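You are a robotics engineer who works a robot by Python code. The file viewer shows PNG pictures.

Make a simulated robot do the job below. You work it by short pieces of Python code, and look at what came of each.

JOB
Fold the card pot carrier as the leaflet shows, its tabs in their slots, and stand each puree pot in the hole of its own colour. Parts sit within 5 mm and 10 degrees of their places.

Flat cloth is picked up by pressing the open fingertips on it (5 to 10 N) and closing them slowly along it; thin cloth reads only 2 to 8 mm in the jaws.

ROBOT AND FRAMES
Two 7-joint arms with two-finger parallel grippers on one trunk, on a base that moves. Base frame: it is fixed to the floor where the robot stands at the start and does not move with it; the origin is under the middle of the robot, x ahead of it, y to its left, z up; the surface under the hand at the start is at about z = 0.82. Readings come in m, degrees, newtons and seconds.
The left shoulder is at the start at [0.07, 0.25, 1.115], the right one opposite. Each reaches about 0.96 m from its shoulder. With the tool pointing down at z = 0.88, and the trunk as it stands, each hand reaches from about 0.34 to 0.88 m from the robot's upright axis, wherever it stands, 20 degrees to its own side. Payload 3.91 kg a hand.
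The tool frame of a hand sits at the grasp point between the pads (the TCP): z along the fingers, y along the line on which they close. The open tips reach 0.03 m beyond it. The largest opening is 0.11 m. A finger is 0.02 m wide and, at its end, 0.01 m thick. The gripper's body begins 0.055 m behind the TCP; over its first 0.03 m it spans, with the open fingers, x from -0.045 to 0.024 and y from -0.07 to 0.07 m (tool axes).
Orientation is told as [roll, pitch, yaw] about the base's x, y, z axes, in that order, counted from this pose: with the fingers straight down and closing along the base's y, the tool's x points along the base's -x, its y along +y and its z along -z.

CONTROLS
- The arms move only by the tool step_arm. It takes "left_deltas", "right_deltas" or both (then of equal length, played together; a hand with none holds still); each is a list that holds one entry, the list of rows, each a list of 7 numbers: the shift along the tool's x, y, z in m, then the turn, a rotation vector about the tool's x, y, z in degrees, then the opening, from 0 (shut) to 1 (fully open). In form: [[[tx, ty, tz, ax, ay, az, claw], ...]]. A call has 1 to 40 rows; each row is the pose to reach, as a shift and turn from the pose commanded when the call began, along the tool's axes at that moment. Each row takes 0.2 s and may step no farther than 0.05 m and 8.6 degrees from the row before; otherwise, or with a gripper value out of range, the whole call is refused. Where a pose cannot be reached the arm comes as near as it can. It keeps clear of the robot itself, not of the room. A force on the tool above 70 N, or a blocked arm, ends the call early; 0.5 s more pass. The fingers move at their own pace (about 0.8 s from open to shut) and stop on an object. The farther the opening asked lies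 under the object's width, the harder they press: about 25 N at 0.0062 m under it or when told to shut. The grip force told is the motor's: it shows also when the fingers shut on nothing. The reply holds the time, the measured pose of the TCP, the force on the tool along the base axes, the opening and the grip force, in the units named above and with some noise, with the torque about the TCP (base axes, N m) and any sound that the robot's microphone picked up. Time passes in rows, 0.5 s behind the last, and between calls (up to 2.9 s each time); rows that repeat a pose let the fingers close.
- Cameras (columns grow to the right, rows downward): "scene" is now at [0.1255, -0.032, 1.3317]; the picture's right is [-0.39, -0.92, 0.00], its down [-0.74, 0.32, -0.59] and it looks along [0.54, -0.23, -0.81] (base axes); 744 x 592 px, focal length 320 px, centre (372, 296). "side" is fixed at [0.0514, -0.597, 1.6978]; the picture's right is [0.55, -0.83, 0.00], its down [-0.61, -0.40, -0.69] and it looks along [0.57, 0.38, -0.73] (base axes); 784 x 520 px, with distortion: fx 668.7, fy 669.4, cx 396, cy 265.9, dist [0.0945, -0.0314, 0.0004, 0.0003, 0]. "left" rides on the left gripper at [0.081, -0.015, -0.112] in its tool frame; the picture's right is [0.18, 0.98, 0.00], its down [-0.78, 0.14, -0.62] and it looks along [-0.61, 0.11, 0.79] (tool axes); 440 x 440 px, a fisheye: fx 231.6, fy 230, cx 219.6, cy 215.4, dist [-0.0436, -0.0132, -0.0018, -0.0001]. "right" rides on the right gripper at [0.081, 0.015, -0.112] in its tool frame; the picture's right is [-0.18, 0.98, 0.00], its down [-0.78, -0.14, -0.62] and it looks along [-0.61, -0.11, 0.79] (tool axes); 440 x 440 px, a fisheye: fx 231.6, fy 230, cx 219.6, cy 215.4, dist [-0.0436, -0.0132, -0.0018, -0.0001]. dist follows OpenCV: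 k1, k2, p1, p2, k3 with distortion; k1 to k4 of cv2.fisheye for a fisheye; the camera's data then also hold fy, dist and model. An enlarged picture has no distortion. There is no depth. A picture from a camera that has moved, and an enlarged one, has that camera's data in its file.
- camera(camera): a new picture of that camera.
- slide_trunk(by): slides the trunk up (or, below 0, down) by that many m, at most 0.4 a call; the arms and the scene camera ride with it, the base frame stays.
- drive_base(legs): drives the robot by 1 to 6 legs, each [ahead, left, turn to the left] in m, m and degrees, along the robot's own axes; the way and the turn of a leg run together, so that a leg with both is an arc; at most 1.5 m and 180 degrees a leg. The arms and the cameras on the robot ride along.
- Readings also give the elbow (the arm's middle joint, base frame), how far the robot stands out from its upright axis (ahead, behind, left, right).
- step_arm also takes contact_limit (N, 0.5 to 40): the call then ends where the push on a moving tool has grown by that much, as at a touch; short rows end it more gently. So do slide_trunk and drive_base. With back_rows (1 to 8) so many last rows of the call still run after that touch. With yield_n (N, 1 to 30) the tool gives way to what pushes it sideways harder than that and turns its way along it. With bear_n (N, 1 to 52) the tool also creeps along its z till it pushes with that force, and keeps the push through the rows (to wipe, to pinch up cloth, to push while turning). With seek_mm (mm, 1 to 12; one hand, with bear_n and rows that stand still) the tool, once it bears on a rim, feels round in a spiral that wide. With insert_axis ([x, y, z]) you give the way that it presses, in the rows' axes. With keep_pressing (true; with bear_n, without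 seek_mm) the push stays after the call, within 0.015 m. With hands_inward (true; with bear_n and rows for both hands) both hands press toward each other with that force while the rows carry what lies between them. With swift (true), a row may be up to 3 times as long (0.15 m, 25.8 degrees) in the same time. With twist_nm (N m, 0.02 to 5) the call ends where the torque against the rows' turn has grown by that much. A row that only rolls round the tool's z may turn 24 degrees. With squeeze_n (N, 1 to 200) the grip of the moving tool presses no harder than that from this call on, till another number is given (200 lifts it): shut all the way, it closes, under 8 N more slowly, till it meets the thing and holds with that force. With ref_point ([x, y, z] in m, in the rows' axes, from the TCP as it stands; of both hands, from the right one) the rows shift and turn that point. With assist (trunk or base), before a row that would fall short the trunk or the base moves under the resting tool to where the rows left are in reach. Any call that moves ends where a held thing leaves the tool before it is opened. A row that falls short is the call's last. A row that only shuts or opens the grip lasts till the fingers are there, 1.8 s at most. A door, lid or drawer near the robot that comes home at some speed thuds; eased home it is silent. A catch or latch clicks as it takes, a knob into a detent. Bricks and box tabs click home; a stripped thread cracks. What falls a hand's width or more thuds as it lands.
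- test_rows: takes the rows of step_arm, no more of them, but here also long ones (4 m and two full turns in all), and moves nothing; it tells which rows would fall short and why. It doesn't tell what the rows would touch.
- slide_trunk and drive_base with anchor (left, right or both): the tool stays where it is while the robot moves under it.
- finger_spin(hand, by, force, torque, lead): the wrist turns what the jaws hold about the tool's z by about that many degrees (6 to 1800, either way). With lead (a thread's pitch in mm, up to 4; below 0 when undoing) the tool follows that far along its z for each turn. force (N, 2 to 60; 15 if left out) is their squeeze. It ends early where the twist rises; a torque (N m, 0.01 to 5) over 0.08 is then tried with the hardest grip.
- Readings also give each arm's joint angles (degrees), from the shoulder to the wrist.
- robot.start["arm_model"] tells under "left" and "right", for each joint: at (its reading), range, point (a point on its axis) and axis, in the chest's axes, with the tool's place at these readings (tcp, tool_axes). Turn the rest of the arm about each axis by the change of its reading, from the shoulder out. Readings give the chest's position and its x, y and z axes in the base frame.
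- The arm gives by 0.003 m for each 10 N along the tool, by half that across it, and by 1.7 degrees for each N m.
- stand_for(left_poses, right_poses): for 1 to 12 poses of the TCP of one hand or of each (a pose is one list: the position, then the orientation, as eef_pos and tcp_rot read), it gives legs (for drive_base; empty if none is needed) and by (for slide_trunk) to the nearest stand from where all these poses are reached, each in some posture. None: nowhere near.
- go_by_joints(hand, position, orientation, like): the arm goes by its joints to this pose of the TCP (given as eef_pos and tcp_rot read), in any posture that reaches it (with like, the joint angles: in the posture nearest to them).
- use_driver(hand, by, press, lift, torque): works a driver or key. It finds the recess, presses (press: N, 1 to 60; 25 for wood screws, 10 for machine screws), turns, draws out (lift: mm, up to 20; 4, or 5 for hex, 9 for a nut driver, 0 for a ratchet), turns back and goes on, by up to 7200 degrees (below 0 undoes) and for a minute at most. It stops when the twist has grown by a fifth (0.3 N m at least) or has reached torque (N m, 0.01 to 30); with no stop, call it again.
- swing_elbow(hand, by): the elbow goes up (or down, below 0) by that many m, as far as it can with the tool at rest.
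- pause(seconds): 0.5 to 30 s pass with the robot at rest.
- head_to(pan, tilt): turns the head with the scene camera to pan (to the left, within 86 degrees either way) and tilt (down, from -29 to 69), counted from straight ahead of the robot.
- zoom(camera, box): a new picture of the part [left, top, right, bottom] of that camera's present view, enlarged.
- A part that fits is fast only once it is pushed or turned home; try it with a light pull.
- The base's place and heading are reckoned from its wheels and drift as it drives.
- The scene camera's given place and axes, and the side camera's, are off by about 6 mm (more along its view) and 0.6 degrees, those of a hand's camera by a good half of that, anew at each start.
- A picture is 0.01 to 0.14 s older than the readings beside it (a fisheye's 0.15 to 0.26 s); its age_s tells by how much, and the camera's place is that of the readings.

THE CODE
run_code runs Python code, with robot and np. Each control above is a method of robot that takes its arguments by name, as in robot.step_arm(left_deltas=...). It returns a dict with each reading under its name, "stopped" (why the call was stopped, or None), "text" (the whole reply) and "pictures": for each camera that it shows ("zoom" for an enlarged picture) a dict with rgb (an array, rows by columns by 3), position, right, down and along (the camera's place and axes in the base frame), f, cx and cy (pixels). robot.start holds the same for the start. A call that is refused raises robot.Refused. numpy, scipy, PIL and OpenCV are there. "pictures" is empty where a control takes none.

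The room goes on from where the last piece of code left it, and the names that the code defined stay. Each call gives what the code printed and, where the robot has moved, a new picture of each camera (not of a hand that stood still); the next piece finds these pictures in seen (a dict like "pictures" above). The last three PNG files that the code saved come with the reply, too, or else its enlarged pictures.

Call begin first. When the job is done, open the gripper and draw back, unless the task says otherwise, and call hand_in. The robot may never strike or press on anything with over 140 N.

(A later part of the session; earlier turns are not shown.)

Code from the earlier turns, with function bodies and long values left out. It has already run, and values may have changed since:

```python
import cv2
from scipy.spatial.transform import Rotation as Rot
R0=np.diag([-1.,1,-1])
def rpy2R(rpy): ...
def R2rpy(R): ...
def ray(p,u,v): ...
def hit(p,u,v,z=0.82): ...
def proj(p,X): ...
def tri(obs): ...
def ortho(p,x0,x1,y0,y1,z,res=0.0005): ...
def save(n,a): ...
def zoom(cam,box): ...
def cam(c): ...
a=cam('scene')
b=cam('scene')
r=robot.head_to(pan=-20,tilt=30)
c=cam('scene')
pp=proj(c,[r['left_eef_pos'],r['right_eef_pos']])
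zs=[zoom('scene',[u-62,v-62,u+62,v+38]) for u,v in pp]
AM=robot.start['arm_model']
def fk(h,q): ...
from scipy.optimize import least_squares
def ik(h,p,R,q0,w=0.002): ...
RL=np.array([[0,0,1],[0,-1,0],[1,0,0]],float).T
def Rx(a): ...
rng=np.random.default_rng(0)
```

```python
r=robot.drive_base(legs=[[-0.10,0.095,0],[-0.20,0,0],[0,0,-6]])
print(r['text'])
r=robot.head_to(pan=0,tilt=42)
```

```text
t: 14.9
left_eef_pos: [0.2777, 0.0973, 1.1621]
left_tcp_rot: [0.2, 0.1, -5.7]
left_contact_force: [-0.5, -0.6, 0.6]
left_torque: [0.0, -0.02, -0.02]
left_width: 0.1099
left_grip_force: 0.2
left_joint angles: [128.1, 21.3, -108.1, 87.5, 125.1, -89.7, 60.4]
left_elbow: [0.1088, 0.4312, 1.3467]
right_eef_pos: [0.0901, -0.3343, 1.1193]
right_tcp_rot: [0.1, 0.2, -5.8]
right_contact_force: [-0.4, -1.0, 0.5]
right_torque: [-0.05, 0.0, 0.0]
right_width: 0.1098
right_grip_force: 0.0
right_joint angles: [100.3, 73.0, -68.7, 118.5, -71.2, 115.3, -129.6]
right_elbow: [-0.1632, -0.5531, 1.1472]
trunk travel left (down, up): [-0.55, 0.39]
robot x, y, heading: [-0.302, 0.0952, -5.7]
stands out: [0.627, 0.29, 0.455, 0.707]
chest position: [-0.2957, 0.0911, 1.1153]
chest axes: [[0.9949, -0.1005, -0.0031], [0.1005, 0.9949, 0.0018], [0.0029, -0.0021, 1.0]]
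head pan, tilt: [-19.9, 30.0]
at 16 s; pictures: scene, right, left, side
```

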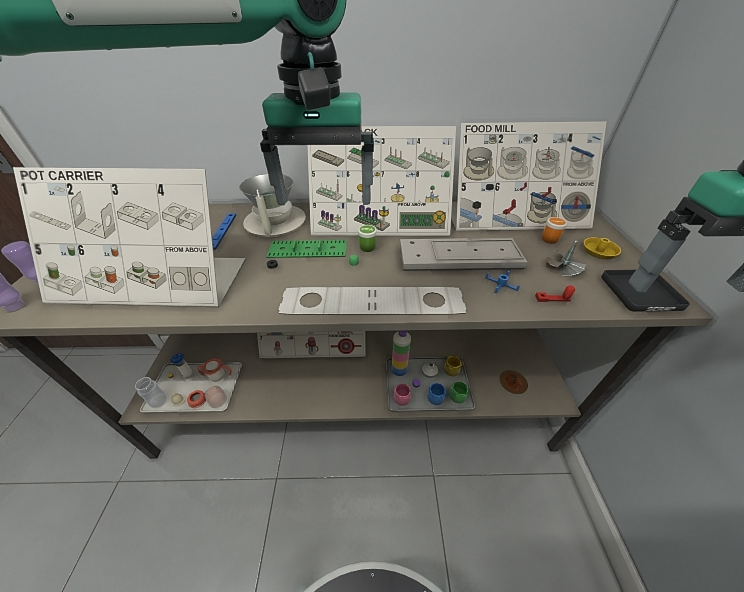

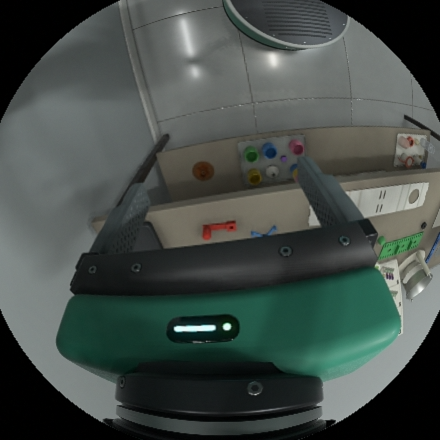

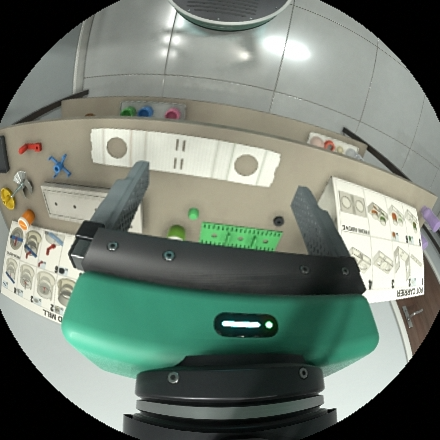

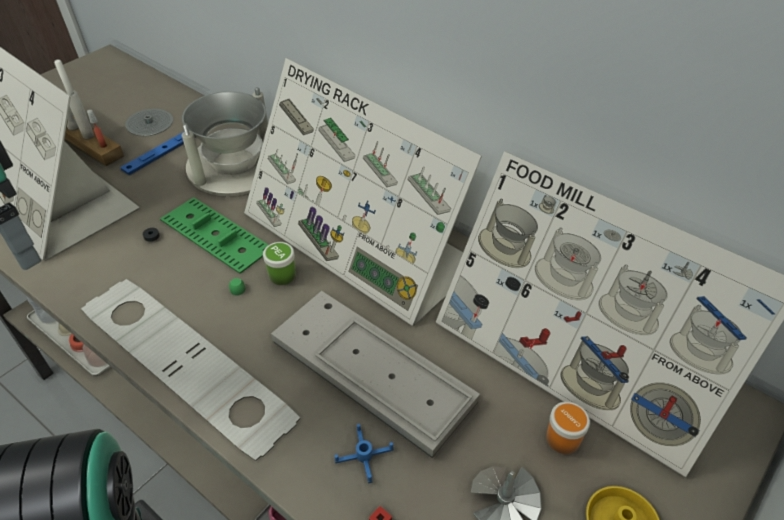

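```python
S={'last':r}
CMD={}
CLAW={'left':1.0,'right':1.0}
def meas(h,r=None):
    r=r or S['last']; return np.array(r[h+'_eef_pos'],float),rpy2R(r[h+'_tcp_rot'])
def sync(h): CMD[h]=meas(h)
sync('left');sync('right')
def brief(r,hs=('left','right')):
    for h in hs: print(h,np.array(r[h+'_eef_pos']),r[h+'_tcp_rot'],'F',r[h+'_contact_force'],'T',r[h+'_torque'],'w',r[h+'_width'],'g',r[h+'_grip_force'],'q',r[h+'_joint angles'])
    if r['stopped']: print('STOPPED',r['stopped'])
    extra(r)
KNOWN=('t:','left_eef','left_tcp','left_contact_force:','left_torque','left_width','left_grip','left_joint','left_elbow','right_eef','right_tcp','right_contact_force:','right_torque','right_width','right_grip','right_joint','right_elbow','trunk travel','robot x','stands out','chest','head pan')
def extra(r):
    for l in r['text'].split('\n'):
        if not l.startswith(KNOWN) and l.strip(): print('  >>',l)
def interp(a,b,dp=0.03,da=6.):
    rv=Rot.from_matrix(a[1].T@b[1]).as_rotvec()
    n=max(1,int(np.ceil(max(np.linalg.norm(b[0]-a[0])/dp,np.degrees(np.linalg.norm(rv))/da))))
    return [(a[0]+(b[0]-a[0])*k/n,a[1]@Rot.from_rotvec(rv*k/n).as_matrix()) for k in range(1,n+1)]
def rows(h,poses,claw):
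    p0,Rr=CMD[h]
    cl=claw if np.ndim(claw) else [claw]*len(poses)
    return [[*map(float,Rr.T@(p-p0)),*map(float,Rot.from_matrix(Rr.T@R).as_rotvec(degrees=True)),float(c)] for (p,R),c in zip(poses,cl)]
def play(h,poses,claw=None,chunk=40,quiet=False,**kw):
    if claw is None: claw=CLAW[h]
    CLAW[h]=claw
    for i in range(0,len(poses),chunk):
        ps=poses[i:i+chunk]
        r=robot.step_arm(**{h+'_deltas':[rows(h,ps,claw)]},**kw);S['last']=r
        if r['stopped'] or 'bear_n' in kw or 'yield_n' in kw:
            sync(h)
            if r['stopped']: break
        else: CMD[h]=ps[-1]
        if i+chunk<len(poses): extra(r)
    if not quiet: brief(r,[h])
    return r
def move(h,p=None,R=None,claw=None,dp=0.03,da=6.,hold=0,**kw):
    b=(np.array(p,float) if p is not None else CMD[h][0],R if R is not None else CMD[h][1])
    return play(h,interp(CMD[h],b,dp,da)+[b]*hold,claw,**kw)
def test(h,p,R):
    t=robot.test_rows(**{h+'_deltas':[rows(h,interp(CMD[h],(np.array(p,float),R),0.05,8),CLAW[h])]});print(t['text'])
def Rz(a): return Rot.from_euler('z',a,degrees=True).as_matrix()
def Ry(a): return Rot.from_euler('y',a,degrees=True).as_matrix()
z=zoom('scene',[10,160,230,310]);save('leaf.png',z['rgb'])
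move('left',[0.40,0.025,0.96],rpy2R([0,0,-6]))
```

```text
left [0.3989 0.0253 0.9618] [0.1, 0.1, -5.7] F [-0.7, -0.3, 0.3] T [-0.03, -0.02, 0.0] w 0.1099 g 0.2 q [106.5, 6.4, -114.2, 63.7, 114.9, -78.3, 51.3]
  >> left joints allow a turn about the tool's z of: [220.0, -130.0]
at 19 s; pictures: scene, left, side, leaf.png
```

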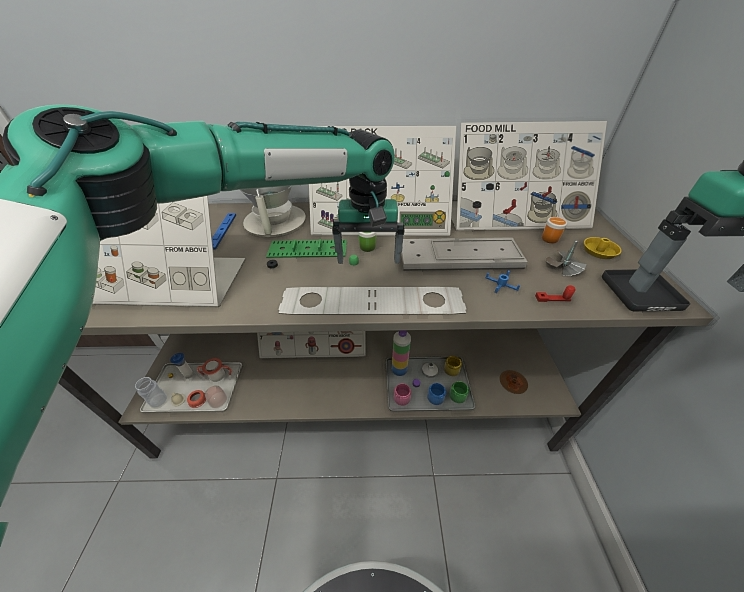

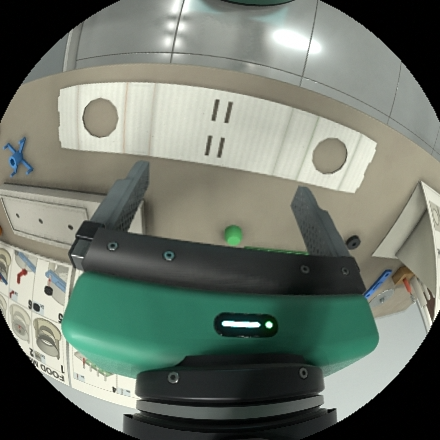

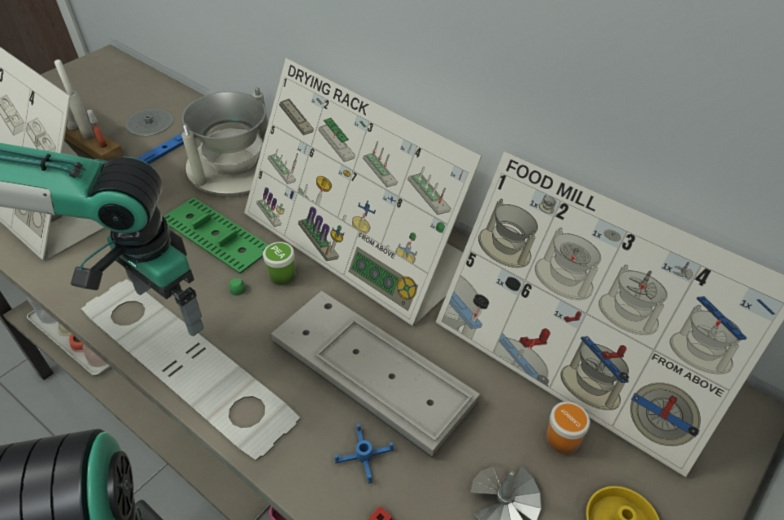

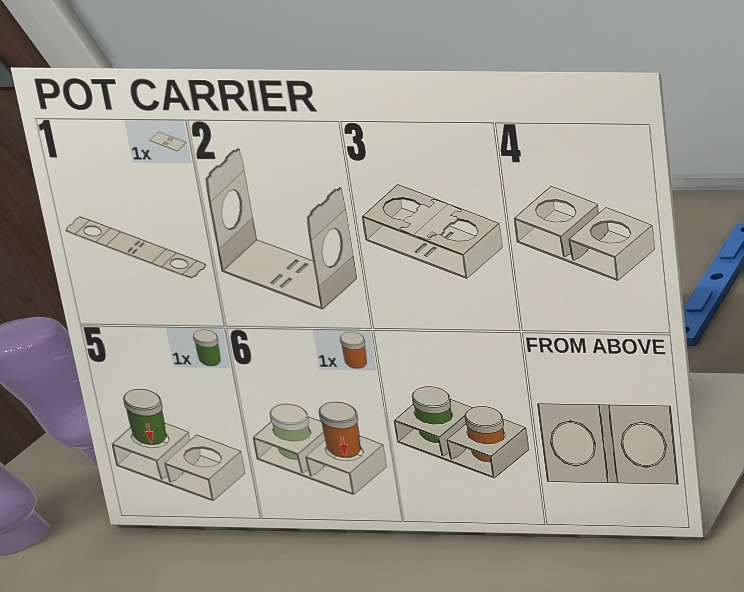

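```python
def orthoC(p,C,yaw,t0,t1,s0,s1,z,res=0.0004,mask=False):
    # rows: t from t1 down to t0 ; cols: s from s1 (left) to s0
    ts=np.arange(t1,t0,-res);ss=np.arange(s1,s0,-res)
    T,Sx=np.meshgrid(ts,ss,indexing='ij')
    P=np.stack([T.ravel(),Sx.ravel(),np.zeros(T.size)],1)@Rz(yaw).T+np.array([C[0],C[1],z])
    uv=proj(p,P).reshape(T.shape+(2,)).astype(np.float32)
    return cv2.remap(np.ascontiguousarray(p['rgb']),uv[...,0],uv[...,1],cv2.INTER_CUBIC)
L=cam('left')
zs=[zoom('left',b) for b in ([40,55,180,195],[150,60,290,200],[260,85,400,225])]
C0=np.array([0.395,0.022]);YAW=-6
os_=[orthoC(p,C0,YAW,-0.10,0.07,-0.24,0.24,0.822) for p in zs]
o=os_[1].copy();o[:,:400]=os_[2][:,:400];o[:,800:]=os_[0][:,800:]
save('o.png',np.vstack([o,orthoC(L,C0,YAW,-0.10,0.07,-0.24,0.24,0.822)]))
print(zs[0]['rgb'].shape,{a:b for a,b in zs[0].items() if a!='rgb'})
```

```text
(440, 440, 3) {'position': array([0.317 , 0.0197, 1.0737]), 'right': array([-0.0795,  0.9968,  0.0024]), 'down': array([0.7867, 0.0613, 0.6143]), 'along': array([ 0.6123,  0.0508, -0.7891]), 'f': 214.1, 'cx': 459.1, 'cy': 459.1, 'age_s': 0.228}
at 19 s; pictures: o.png
```

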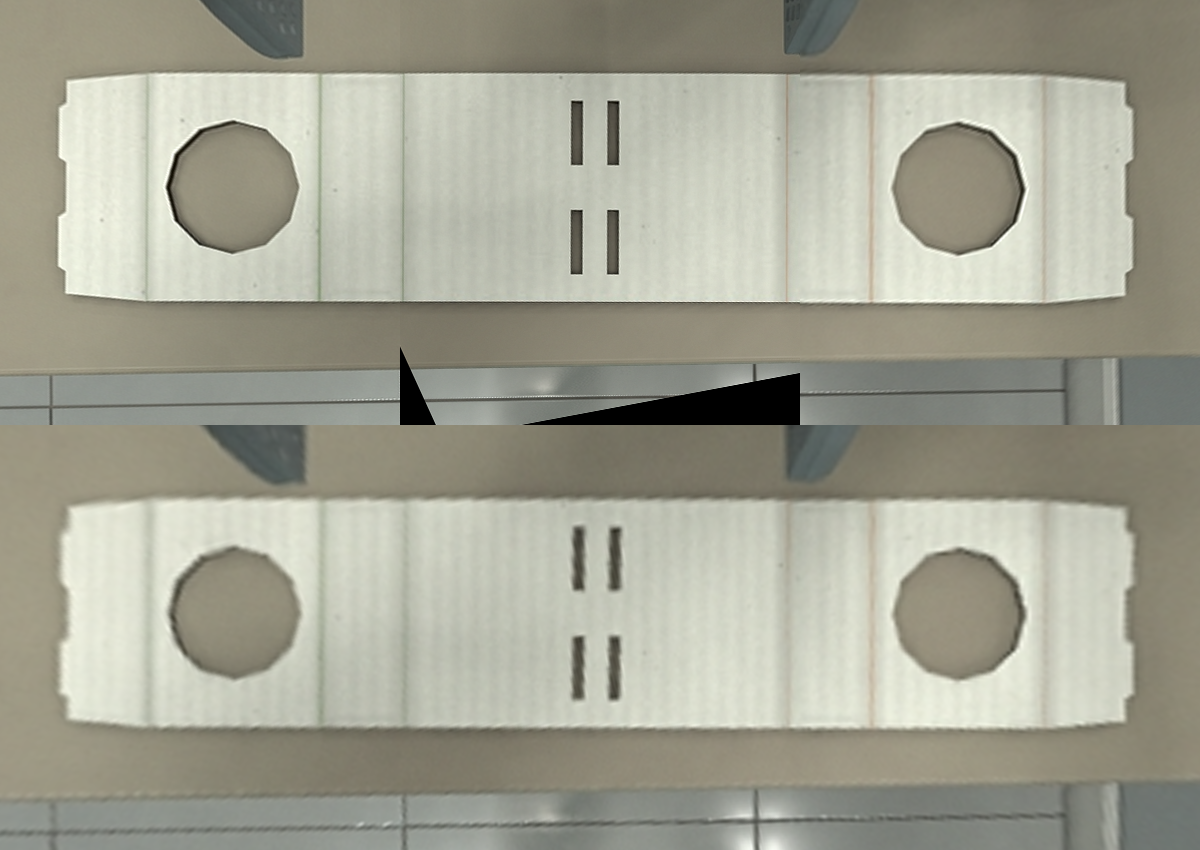

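```python
C=np.array([*C0,0])+Rz(-6)@np.array([-0.005,0.002,0]);YAW=-6.0
def W(t,s,z): return np.array([C[0],C[1],0])+Rz(YAW)@np.array([t,s,0])+np.array([0,0,z])
def Cc(X): 
    v=Rz(YAW).T@(np.array(X)-np.array([C[0],C[1],0])); return v
print(C)
move('left',W(0.012,0,0.875),rpy2R([0,0,-6]),claw=0.8,hold=2)
L2=cam('left')
r=move('left',W(0.012,0,0.835),dp=0.002,contact_limit=2.0)
r=robot.pause(seconds=1);S['last']=r;brief(r,['left'])
```

```text
[0.3902 0.0245 0.    ]
left [0.4012 0.0232 0.8751] [0.1, 0.3, -6.2] F [-0.2, -0.4, -0.1] T [0.0, 0.04, 0.01] w 0.0882 g 0.0 q [99.8, 5.0, -117.4, 62.5, 111.7, -71.8, 51.1]
  >> left_mean force: [0.77, -0.38, -0.56]
  >> right_mean force: [0.25, -0.05, 0.25]
  >> left joints allow a turn about the tool's z of: [220.0, -130.0]
left [0.402  0.0247 0.8534] [0.0, 0.3, -6.2] F [-1.3, 0.6, -0.2] T [-0.04, -0.01, 0.01] w 0.0882 g 0.0 q [97.7, 4.9, -117.6, 61.8, 110.4, -70.6, 51.1]
STOPPED stopped in row 14 (left hand): the force on the tool changed by as much as was asked; the commanded pose now lies on the row's line, as far along as the tool got
  >> left joints allow a turn about the tool's z of: [220.0, -130.0]
  >> stopped in row 14 (left hand): the force on the tool changed by as much as was asked; the commanded pose now lies on the row's line, as far along as the tool got
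left [0.4013 0.022  0.8528] [0.1, 0.3, -6.2] F [-0.8, 0.9, -0.2] T [0.0, -0.02, -0.01] w 0.0882 g 0.1 q [97.6, 4.7, -117.5, 61.6, 110.4, -70.6, 51.1]
  >> left_mean force: [0.21, -0.12, 0.01]
  >> right_mean force: [-0.01, 0.23, -0.26]
at 24 s; pictures: scene, left, side
```

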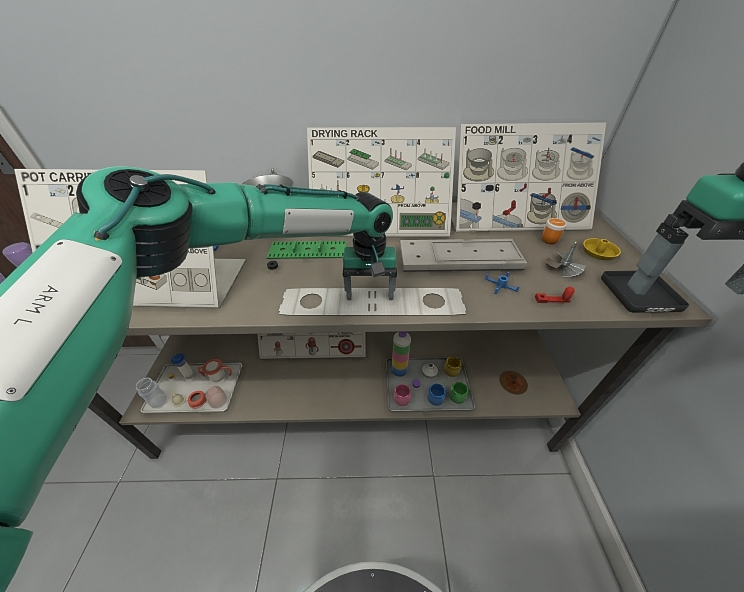

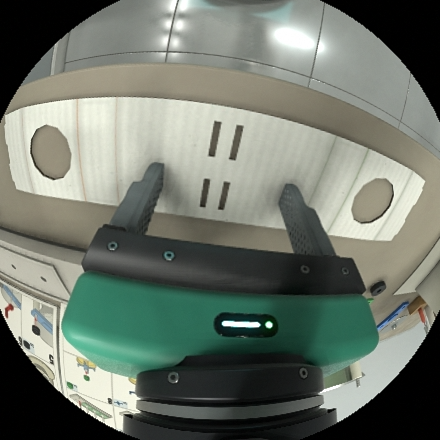

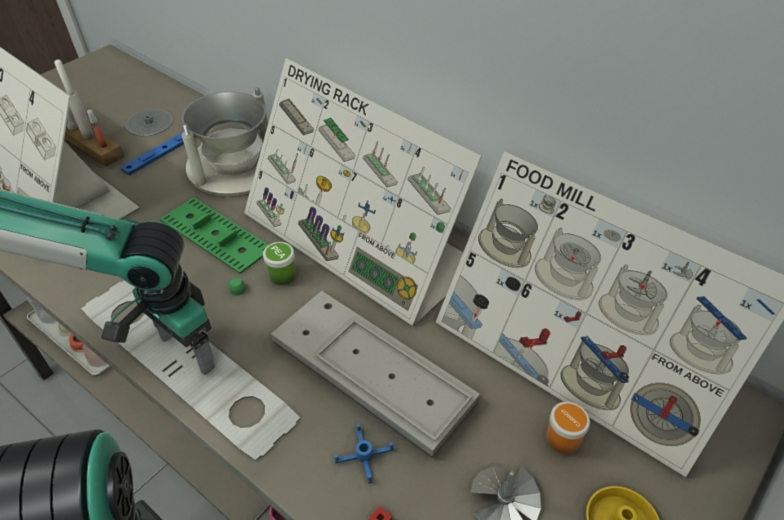

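```python
r=robot.step_arm(left_deltas=[[[0,0,0,0,0,0,0.8]]*6],bear_n=4);S['last']=r;brief(r,['left']);sync('left')
n=16
r=robot.step_arm(left_deltas=[[[0.046*k/n,0,0,0,0,-1.0*k/n,0.8] for k in range(1,n+1)]+[[0.046,0,0,0,0,-1.0,0.8]]*2],bear_n=4);S['last']=r;brief(r,['left']);sync('left')
```

```text
left [0.4013 0.0221 0.8526] [0.1, 0.2, -6.2] F [-0.5, 0.4, 4.3] T [-0.08, 0.01, -0.02] w 0.0881 g 0.2 q [97.5, 4.8, -117.4, 61.5, 110.3, -70.6, 51.0]
  >> left_mean force: [-0.9, 0.4, 3.72]
  >> right_mean force: [0.07, 0.01, -0.07]
  >> left joints allow a turn about the tool's z of: [220.0, -130.0]
left [0.356  0.0279 0.8527] [0.0, 0.0, -5.2] F [0.6, -0.4, 2.9] T [0.01, -0.04, -0.02] w 0.0882 g 0.1 q [99.9, 8.5, -117.7, 74.1, 107.6, -68.0, 60.4]
  >> left_mean force: [0.86, -0.03, 2.99]
  >> right_mean force: [-0.02, 0.09, 0.07]
  >> left joints allow a turn about the tool's z of: [230.0, -120.0]
at 29 s; pictures: scene, left, side
```

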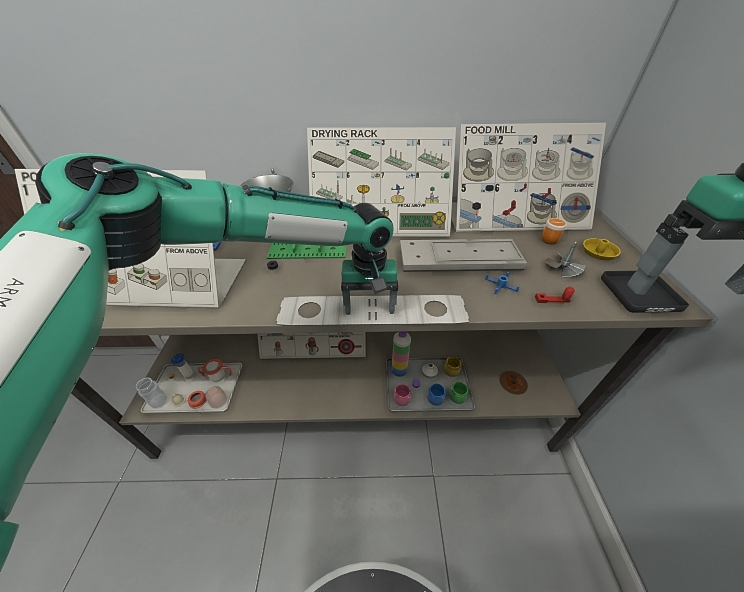

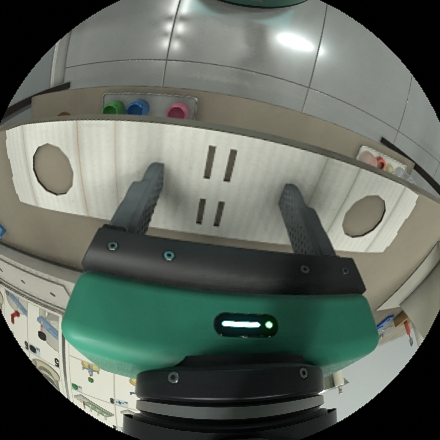

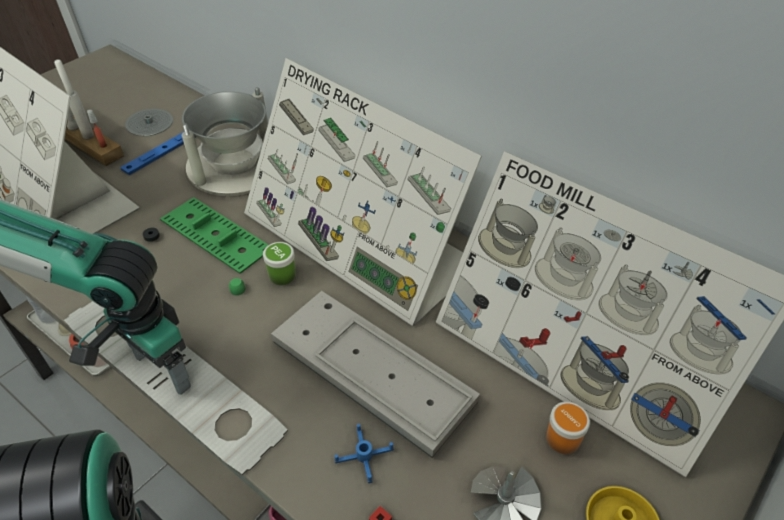

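```python
ZC=0.8225
def mosaic(camn,t0,t1,s0,s1,z,res=0.0004,nt=4):
    full=cam(camn);outs=[]
    e=np.linspace(s1,s0,nt+1)
    for i in range(nt):
        pts=[W(t,s,z) for t in np.linspace(t0,t1,5) for s in np.linspace(e[i],e[i+1],5)]
        uv=proj(full,pts);lo=uv.min(0);hi=uv.max(0);c=(lo+hi)/2;hw=(hi-lo)/2*1.15+3
        H,Wd=full['rgb'].shape[:2]
        box=[max(0,c[0]-hw[0]),max(0,c[1]-hw[1]),min(Wd,c[0]+hw[0]),min(H,c[1]+hw[1])]
        p=zoom(camn,box)
        outs.append(orthoC(p,C,YAW,t0,t1,e[i+1]+res/10,e[i],z,res))
    return np.hstack(outs)
o=mosaic('left',-0.12,0.04,-0.24,0.24,ZC)
save('o.png',np.vstack([o,orthoC(L2,C,YAW,-0.12,0.06,-0.24+0.00004,0.24,ZC)]))
```

```text
at 29 s; pictures: o.png
```

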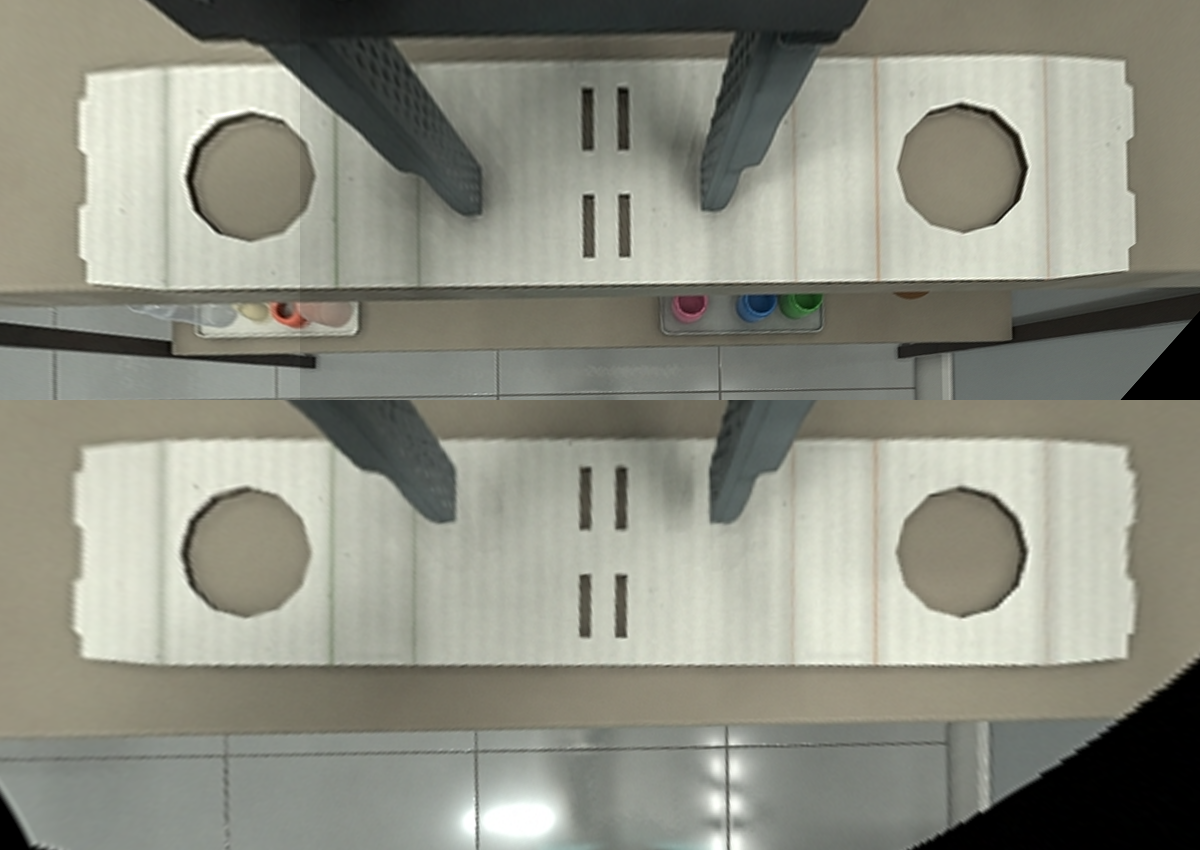

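```python
move('left',CMD['left'][0]+[0,0,0.008],quiet=True)
move('left',W(-0.028+0.024,0,0.860),rpy2R([0,0,-5.2]),hold=1,quiet=True)
r=move('left',W(-0.028+0.024,0,0.845),dp=0.002,contact_limit=2.0)
r=robot.step_arm(left_deltas=[[[0,0,0,0,0,0,0.8]]*6],bear_n=6);S['last']=r;brief(r,['left']);sync('left')
n=20
r=robot.step_arm(left_deltas=[[[0.02*k/n,0,0,0,0,0,0.8] for k in range(1,n+1)]+[[0.02,0,0,0,0,0,0.8]]*2],bear_n=6);S['last']=r;brief(r,['left']);sync('left')
o=mosaic('left',-0.12,0.04,-0.24,0.24,ZC)
save('o.png',o)
```

```text
left [0.3858 0.0261 0.8525] [-0.1, 0.0, -5.2] F [-0.4, 0.2, 0.3] T [0.01, 0.03, 0.03] w 0.0882 g 0.2 q [97.7, 6.7, -116.0, 66.4, 107.8, -70.5, 55.4]
STOPPED stopped in row 6 (left hand): the force on the tool changed by as much as was asked; the commanded pose now lies on the row's line, as far along as the tool got
  >> left joints allow a turn about the tool's z of: [220.0, -120.0]
  >> stopped in row 6 (left hand): the force on the tool changed by as much as was asked; the commanded pose now lies on the row's line, as far along as the tool got
left [0.3858 0.0262 0.8524] [-0.1, 0.0, -5.2] F [-0.6, 1.6, 5.5] T [0.0, 0.0, 0.02] w 0.0882 g 0.1 q [97.5, 6.7, -115.9, 66.2, 107.7, -70.5, 55.4]
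  >> left_mean force: [-0.49, 0.24, 5.46]
  >> right_mean force: [-0.04, 0.14, -0.02]
  >> left joints allow a turn about the tool's z of: [220.0, -120.0]
left [0.3664 0.0274 0.8533] [0.0, 0.0, -5.1] F [1.5, 0.1, 5.4] T [-0.01, -0.02, 0.03] w 0.0882 g 0.0 q [98.4, 8.3, -115.9, 71.5, 106.4, -69.6, 59.0]
  >> left_mean force: [2.43, 0.17, 6.2]
  >> right_mean force: [0.44, 0.32, -0.16]
  >> left joints allow a turn about the tool's z of: [230.0, -120.0]
at 39 s; pictures: scene, left, side, o.png
```

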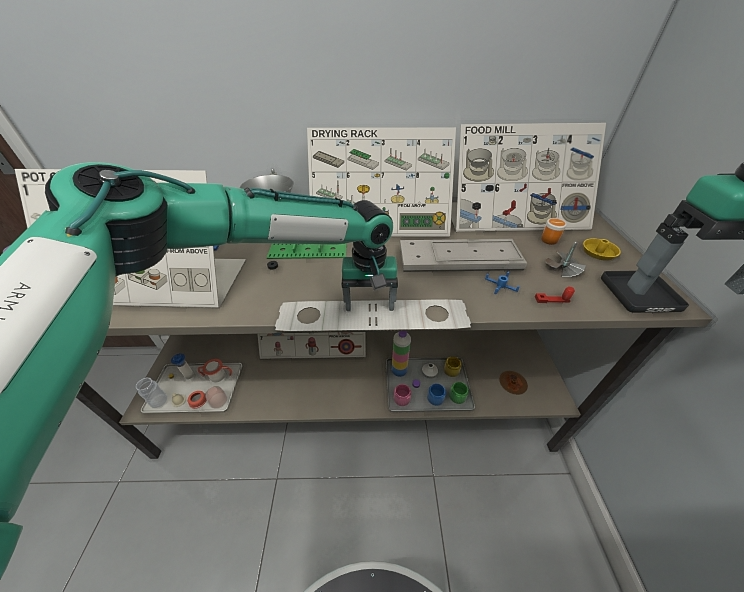

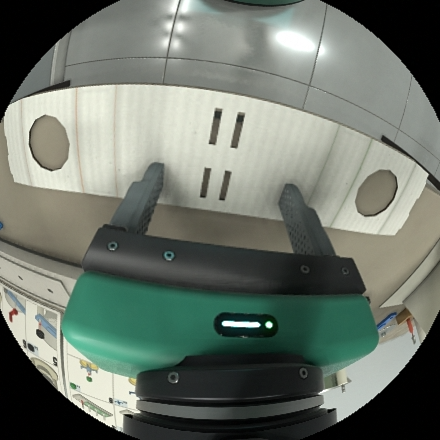

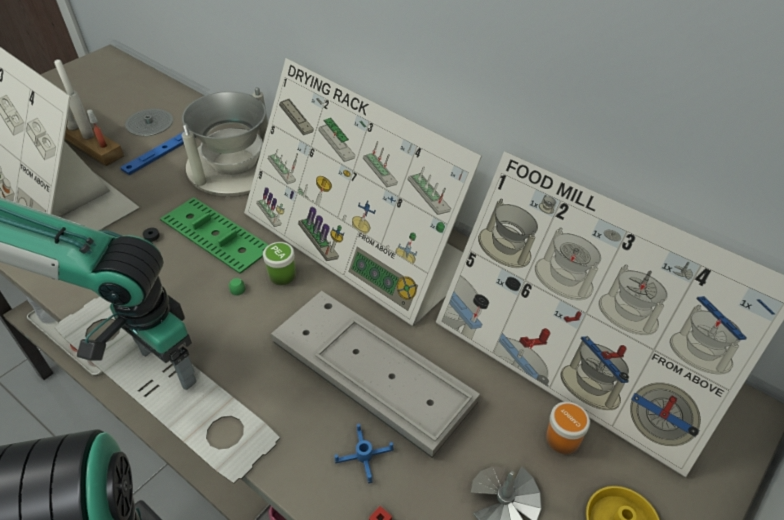

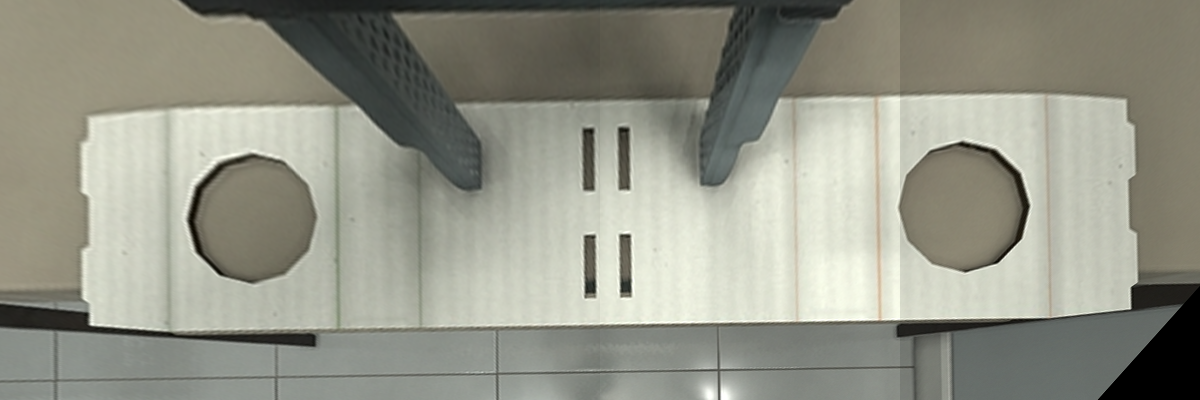

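```python
n=5
r=robot.step_arm(left_deltas=[[[0.005*k/n,0,0,0,0,0,0.8] for k in range(1,n+1)]+[[0.005,0,0,0,0,0,0.8]]*2],bear_n=6);S['last']=r;brief(r,['left']);sync('left')
move('left',CMD['left'][0]+[0,0,0.02],hold=3,dp=0.01)
C=W(-0.049,-0.003,0);YAW=-5.05;print(C)
CAL=[]
def grab(h):
    robot.pause(seconds=0.5)
    r=robot.camera(camera=h);return r['pictures'][h]
o=mosaic('left',-0.07,0.06,-0.24,0.24,ZC)
save('o.png',o)
def toChest(p,R,r=None):
    r=r or S['last'];A=np.array(r['chest axes']).T
    return A.T@(p-np.array(r['chest position'])),A.T@R
LH,LW,LT,LE=0.0785,0.034,0.0705,0.033
def Rlev(phi): return Rz(YAW)@Rx(phi)@RL
for h,sg in (('right',-1),('left',1)):
    q=np.array([15,15,-40,117,-44,-50,5.-sg*0])
    for lam in np.linspace(0,1,7):
        th=np.radians([90*lam]*3).cumsum()
        s=LH+LW*np.cos(th[0])+LT*np.cos(th[1])+0.017*np.cos(th[2]);zz=ZC+LW*np.sin(th[0])+LT*np.sin(th[1])+0.017*np.sin(th[2])
        p,R=toChest(W(-0.06,sg*s,zz),Rlev(sg*(270*lam-270)))
        if lam==0: 
            best=[]
            for q7 in (-135,135):
                q[6]=q7;qq,e=ik(h,p,R,q);best.append((e+np.abs(qq-q).sum()*0.01,qq))
            q=min(best,key=lambda x:x[0])[1]
        q,e=ik(h,p,R,q);print(h,round(lam,2),q.round(0),round(e,3),fk(h,q)[2][3].round(2))
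```

```text
left [0.3608 0.0282 0.8515] [0.0, -0.1, -5.1] F [1.7, -0.1, 6.7] T [0.01, -0.04, -0.01] w 0.0882 g 0.1 q [98.6, 8.6, -115.9, 72.6, 106.2, -69.4, 59.8]
  >> left_mean force: [2.09, -0.58, 6.35]
  >> right_mean force: [-0.03, 0.13, -0.25]
  >> left joints allow a turn about the tool's z of: [230.0, -120.0]
left [0.3608 0.0267 0.8725] [0.0, 0.0, -5.1] F [-0.1, 0.1, 0.1] T [0.01, -0.02, -0.03] w 0.0882 g 0.0 q [99.9, 9.1, -114.8, 73.3, 106.7, -71.0, 59.9]
  >> left_mean force: [0.12, -0.24, -0.25]
  >> right_mean force: [-0.1, 0.17, 0.03]
  >> left joints allow a turn about the tool's z of: [230.0, -120.0]
[0.3412 0.0267 0.    ]
right 0.0 [  0.  22. -25. 116. -47. -35. 153.] 0.0 [ 0.09 -0.39 -0.37]
right 0.17 [ 12.  33. -39. 122. -41. -51. 113.] 0.001 [ 0.15 -0.46 -0.33]
right 0.33 [ 26.  35. -53. 124. -38. -65.  70.] 0.001 [ 0.23 -0.46 -0.3 ]
right 0.5 [ 38.  31. -66. 122. -37. -76.  30.] 0.001 [ 0.29 -0.44 -0.27]
right 0.67 [ 49.  27. -80. 117. -37. -84.  -7.] 0.001 [ 0.34 -0.41 -0.24]
right 0.83 [ 57.  23. -94. 112. -34. -90. -42.] 0.0 [ 0.38 -0.39 -0.2 ]
right 1.0 [  65.   20. -107.  107.  -30.  -95.  -74.] 0.0 [ 0.41 -0.36 -0.17]
left 0.0 [ -0.  22. -26. 116. -49. -37. 154.] 0.0 [ 0.08  0.39 -0.38]
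left 0.17 [ 12.  31. -39. 122. -43. -53. 112.] 0.001 [ 0.15  0.45 -0.34]
left 0.33 [ 26.  33. -53. 124. -39. -67.  70.] 0.001 [ 0.23  0.46 -0.3 ]
left 0.5 [ 38.  30. -66. 122. -38. -78.  29.] 0.001 [ 0.29  0.43 -0.28]
left 0.67 [ 48.  25. -80. 117. -37. -86.  -8.] 0.001 [ 0.34  0.41 -0.24]
left 0.83 [ 56.  22. -93. 111. -35. -92. -42.] 0.0 [ 0.38  0.38 -0.21]
left 1.0 [  64.   18. -107.  106.  -30.  -96.  -75.] 0.0 [ 0.41  0.36 -0.17]
at 42 s; pictures: scene, left, side, o.png
```

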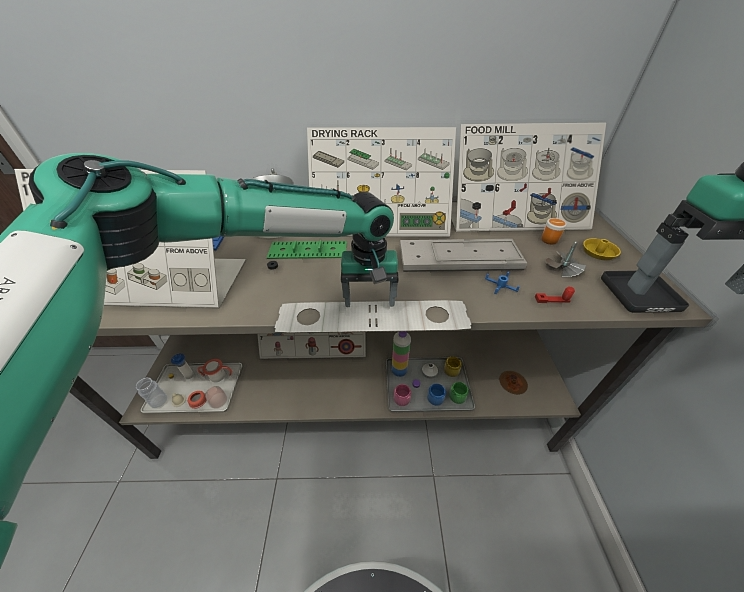

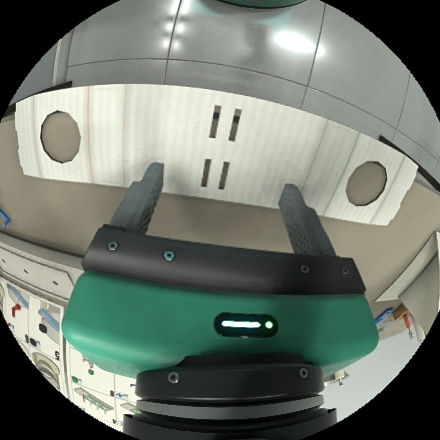

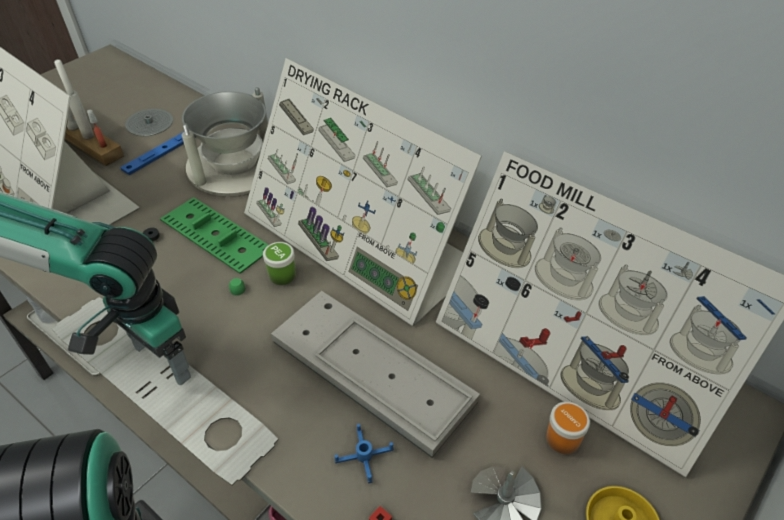

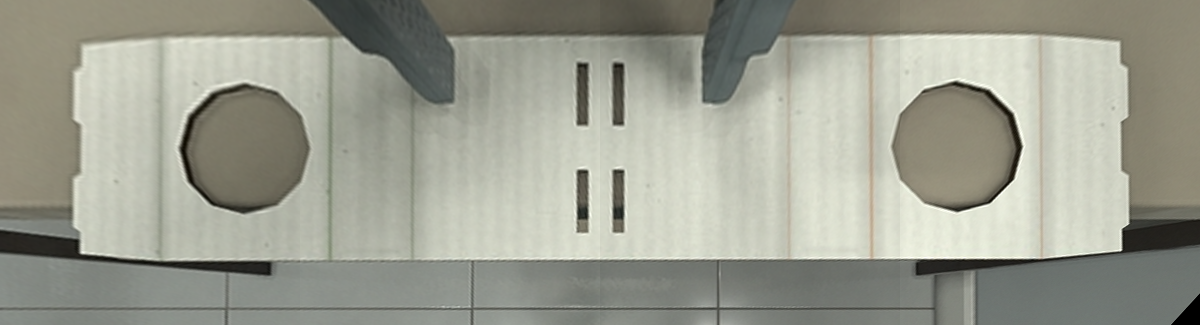

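```python
def view(h):
    r=robot.pause(seconds=0.8);S['last']=r
    p=robot.camera(camera=h)['pictures'][h];p=dict(p);p['hand']=h;p['tcp']=meas(h,r);return p
def Rdown(yaw=0,pitch=0,roll=0): return Rz(YAW)@Rx(roll)@Ry(pitch)@Rz(yaw)@R0
CAL=[view('left')]
for (t,s,z,yaw,pitch,roll) in [(0.04,0.0,0.96,0,0,0),(0.02,0.0,0.90,55,0,0),(0.0,0.0,0.90,90,0,0),(0.02,0.0,0.90,-55,0,0),(0.0,0.0,0.90,-85,0,0),(0.03,0.0,0.90,0,18,0),(0.05,0,0.90,0,-25,0),(0.03,0.03,0.90,0,0,-25),(0.03,-0.08,0.90,0,0,0)]:
    r=move('left',W(t,s,z),Rdown(yaw,pitch,roll),quiet=True)
    if r['stopped']: print(r['text']);break
    CAL.append(view('left'));print(CAL[-1]['tcp'][0]-CMD['left'][0],S['last']['left_joint angles'],S['last']['left_elbow'])
save('m.png',np.vstack([np.hstack([p['rgb'] for p in CAL[i:i+5]]) for i in (0,5)])[::2,::2])
```

```text
[ 0.0002 -0.0005 -0.0001] [105.4, 8.0, -111.2, 68.1, 111.4, -78.7, 55.7] [0.1807, 0.3324, 1.2191]
[-0.0003 -0.0004  0.    ] [105.1, 7.7, -118.7, 73.5, 112.9, -69.9, 113.7] [0.1855, 0.3332, 1.2123]
[ 0.0009 -0.0004  0.    ] [108.4, 7.3, -122.8, 77.8, 116.4, -66.2, 150.2] [0.1786, 0.3291, 1.2343]
[-0.0001 -0.0003  0.0002] [98.9, 10.1, -109.1, 73.3, 103.6, -75.8, 5.7] [0.1888, 0.3477, 1.1799]
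[-0.0002  0.0004  0.0012] [98.2, 11.8, -107.1, 77.9, 101.1, -76.9, -20.7] [0.1906, 0.3595, 1.1727]
[-0.0002 -0.0005  0.0002] [96.0, 3.2, -110.4, 53.4, 120.3, -89.9, 46.8] [0.1933, 0.2959, 1.1555]
[-0.0008 -0.0014  0.0002] [108.2, 8.5, -123.5, 84.2, 86.1, -55.3, 79.6] [0.1799, 0.3357, 1.2351]
[ 0.0007 -0.0018  0.    ] [95.8, 23.4, -106.8, 79.6, 114.6, -56.9, 48.3] [0.1811, 0.4355, 1.1602]
[-0.0003 -0.0014  0.0006] [100.1, -2.7, -113.8, 60.1, 111.3, -74.5, 58.8] [0.181, 0.2593, 1.1861]
at 70 s; pictures: scene, left, side, m.png
```

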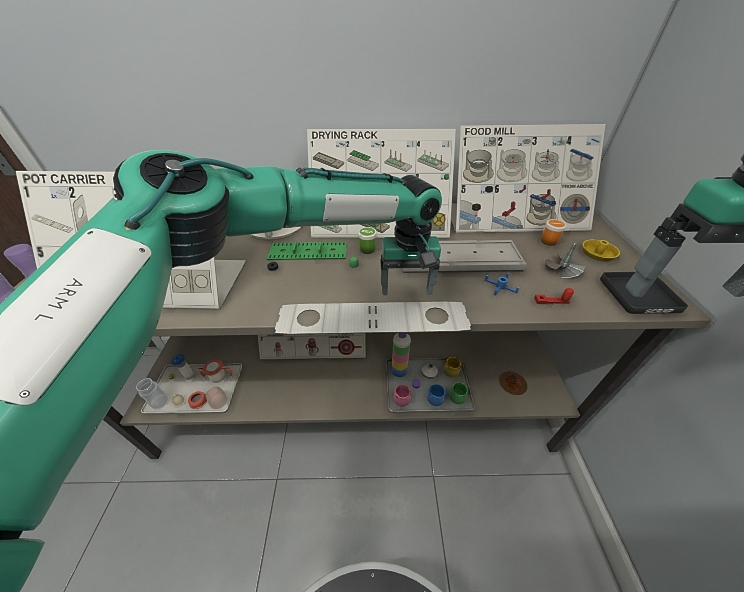

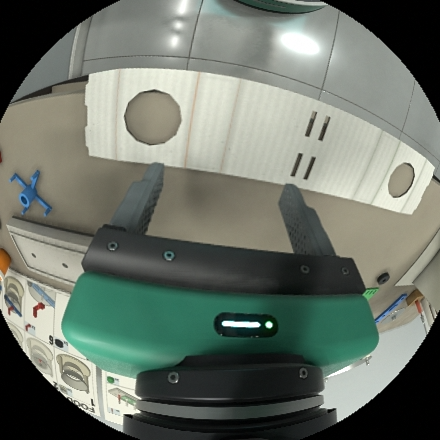

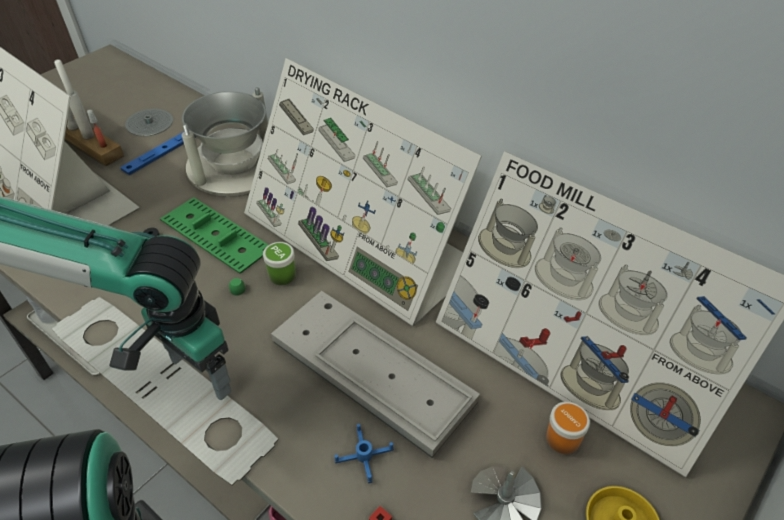

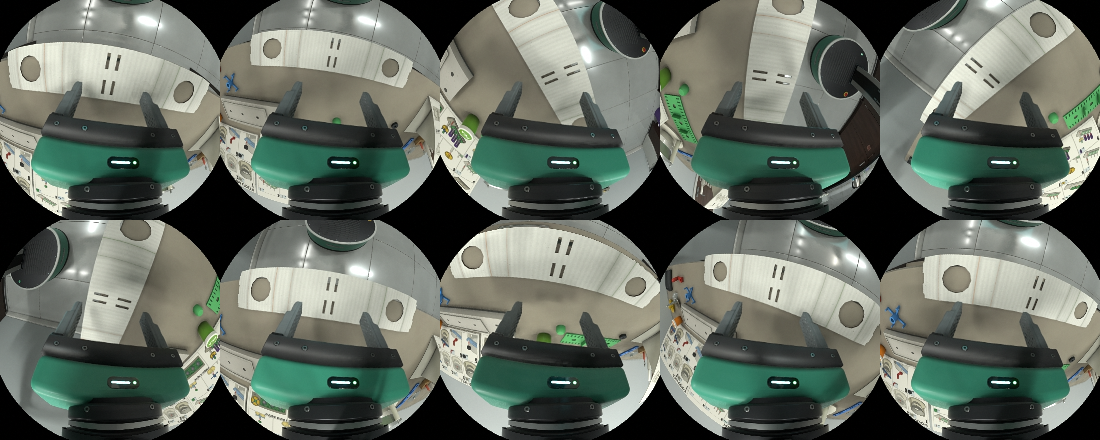

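```python
move('left',W(-0.02,0.05,1.0),Rdown(),quiet=True)
move('left',W(-0.14,0.26,1.05),Rdown())
sync('right')
move('right',W(-0.08,-0.20,1.02),Rdown(),claw=0.8)
for (t,s,z,yaw,pitch,roll) in [(0.03,-0.08,0.90,0,0,0),(0.04,0.0,0.96,0,0,0),(0.02,0.0,0.875,0,0,0),(0.02,0.0,0.90,-55,0,0),(0.0,0.0,0.90,-85,0,0),(0.02,0.0,0.90,35,0,0),(0.0,0.0,0.90,60,0,0),(0.03,0.0,0.90,0,18,0),(0.05,0,0.90,0,-25,0),(0.03,-0.03,0.90,0,0,25)]:
    r=move('right',W(t,s,z),Rdown(yaw,pitch,roll),quiet=True)
    if r['stopped']: print(r['text']);break
    CAL.append(view('right'));print(CAL[-1]['tcp'][0]-CMD['right'][0],S['last']['right_joint angles'],S['last']['right_elbow'])
move('right',W(-0.12,-0.2,0.95),Rdown())
save('m.png',np.vstack([np.hstack([p['rgb'] for p in CAL[i:i+5]]) for i in (10,15)])[::2,::2])
```

```text
left [0.2241 0.2994 1.0524] [-0.1, -0.2, -4.8] F [0.4, 1.0, -0.5] T [0.0, -0.01, 0.03] w 0.0882 g 0.1 q [127.4, 52.5, -117.1, 115.9, 111.1, -83.9, 57.9]
  >> left joints allow a turn about the tool's z of: [230.0, -120.0]
right [ 0.2437 -0.1656  1.0215] [0.0, -0.1, -5.2] F [-0.1, 0.3, 0.2] T [-0.05, 0.01, -0.02] w 0.0881 g 0.1 q [91.7, 43.6, -78.0, 104.7, -85.7, 102.3, -118.8]
  >> right joints allow a turn about the tool's z of: [290.0, -50.0]
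[-0.0002  0.0014  0.0025] [83.9, 21.4, -84.3, 78.0, -96.5, 92.1, -124.3] [0.1083, -0.324, 1.082]
[-0.0004  0.0007  0.0019] [88.9, 10.4, -82.6, 68.8, -93.9, 96.2, -122.4] [0.1366, -0.258, 1.1164]
[-0.0004  0.0005  0.0008] [82.6, 12.3, -86.0, 73.5, -97.9, 90.1, -119.5] [0.1269, -0.2654, 1.0728]
[0.0003 0.0011 0.0016] [83.4, 12.2, -83.5, 73.7, -98.1, 93.1, -64.8] [0.1295, -0.265, 1.0741]
[-0.0008  0.0008  0.0019] [82.4, 13.8, -82.5, 78.8, -99.0, 94.1, -31.5] [0.1264, -0.2753, 1.0699]
[0.0001 0.     0.0016] [85.5, 12.5, -86.8, 74.2, -95.5, 90.9, -153.9] [0.1304, -0.269, 1.0889]
[0.0015 0.0008 0.0019] [90.3, 13.7, -95.1, 78.0, -89.0, 84.9, -172.0] [0.128, -0.2784, 1.1271]
[ 0.0036 -0.002   0.0019] [88.2, 5.6, -93.5, 53.8, -75.5, 97.0, -127.6] [0.1411, -0.2228, 1.1104]
[ 0.0026 -0.0035  0.002 ] [95.3, 14.4, -104.3, 84.3, -108.8, 71.1, -100.7] [0.1281, -0.2804, 1.1524]
[-0.     -0.0031  0.0015] [85.4, 26.0, -89.8, 81.2, -80.4, 66.0, -123.8] [0.0895, -0.3588, 1.0924]
right [ 0.1915 -0.1511  0.9511] [-0.3, 0.0, -9.5] F [-0.5, -0.5, 0.4] T [0.02, 0.03, -0.01] w 0.0881 g 0.0 q [99.0, 47.0, -97.4, 115.9, -85.2, 86.8, -107.8]
  >> right joints allow a turn about the tool's z of: [280.0, -60.0]
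at 108 s; pictures: scene, right, left, side, m.png
```

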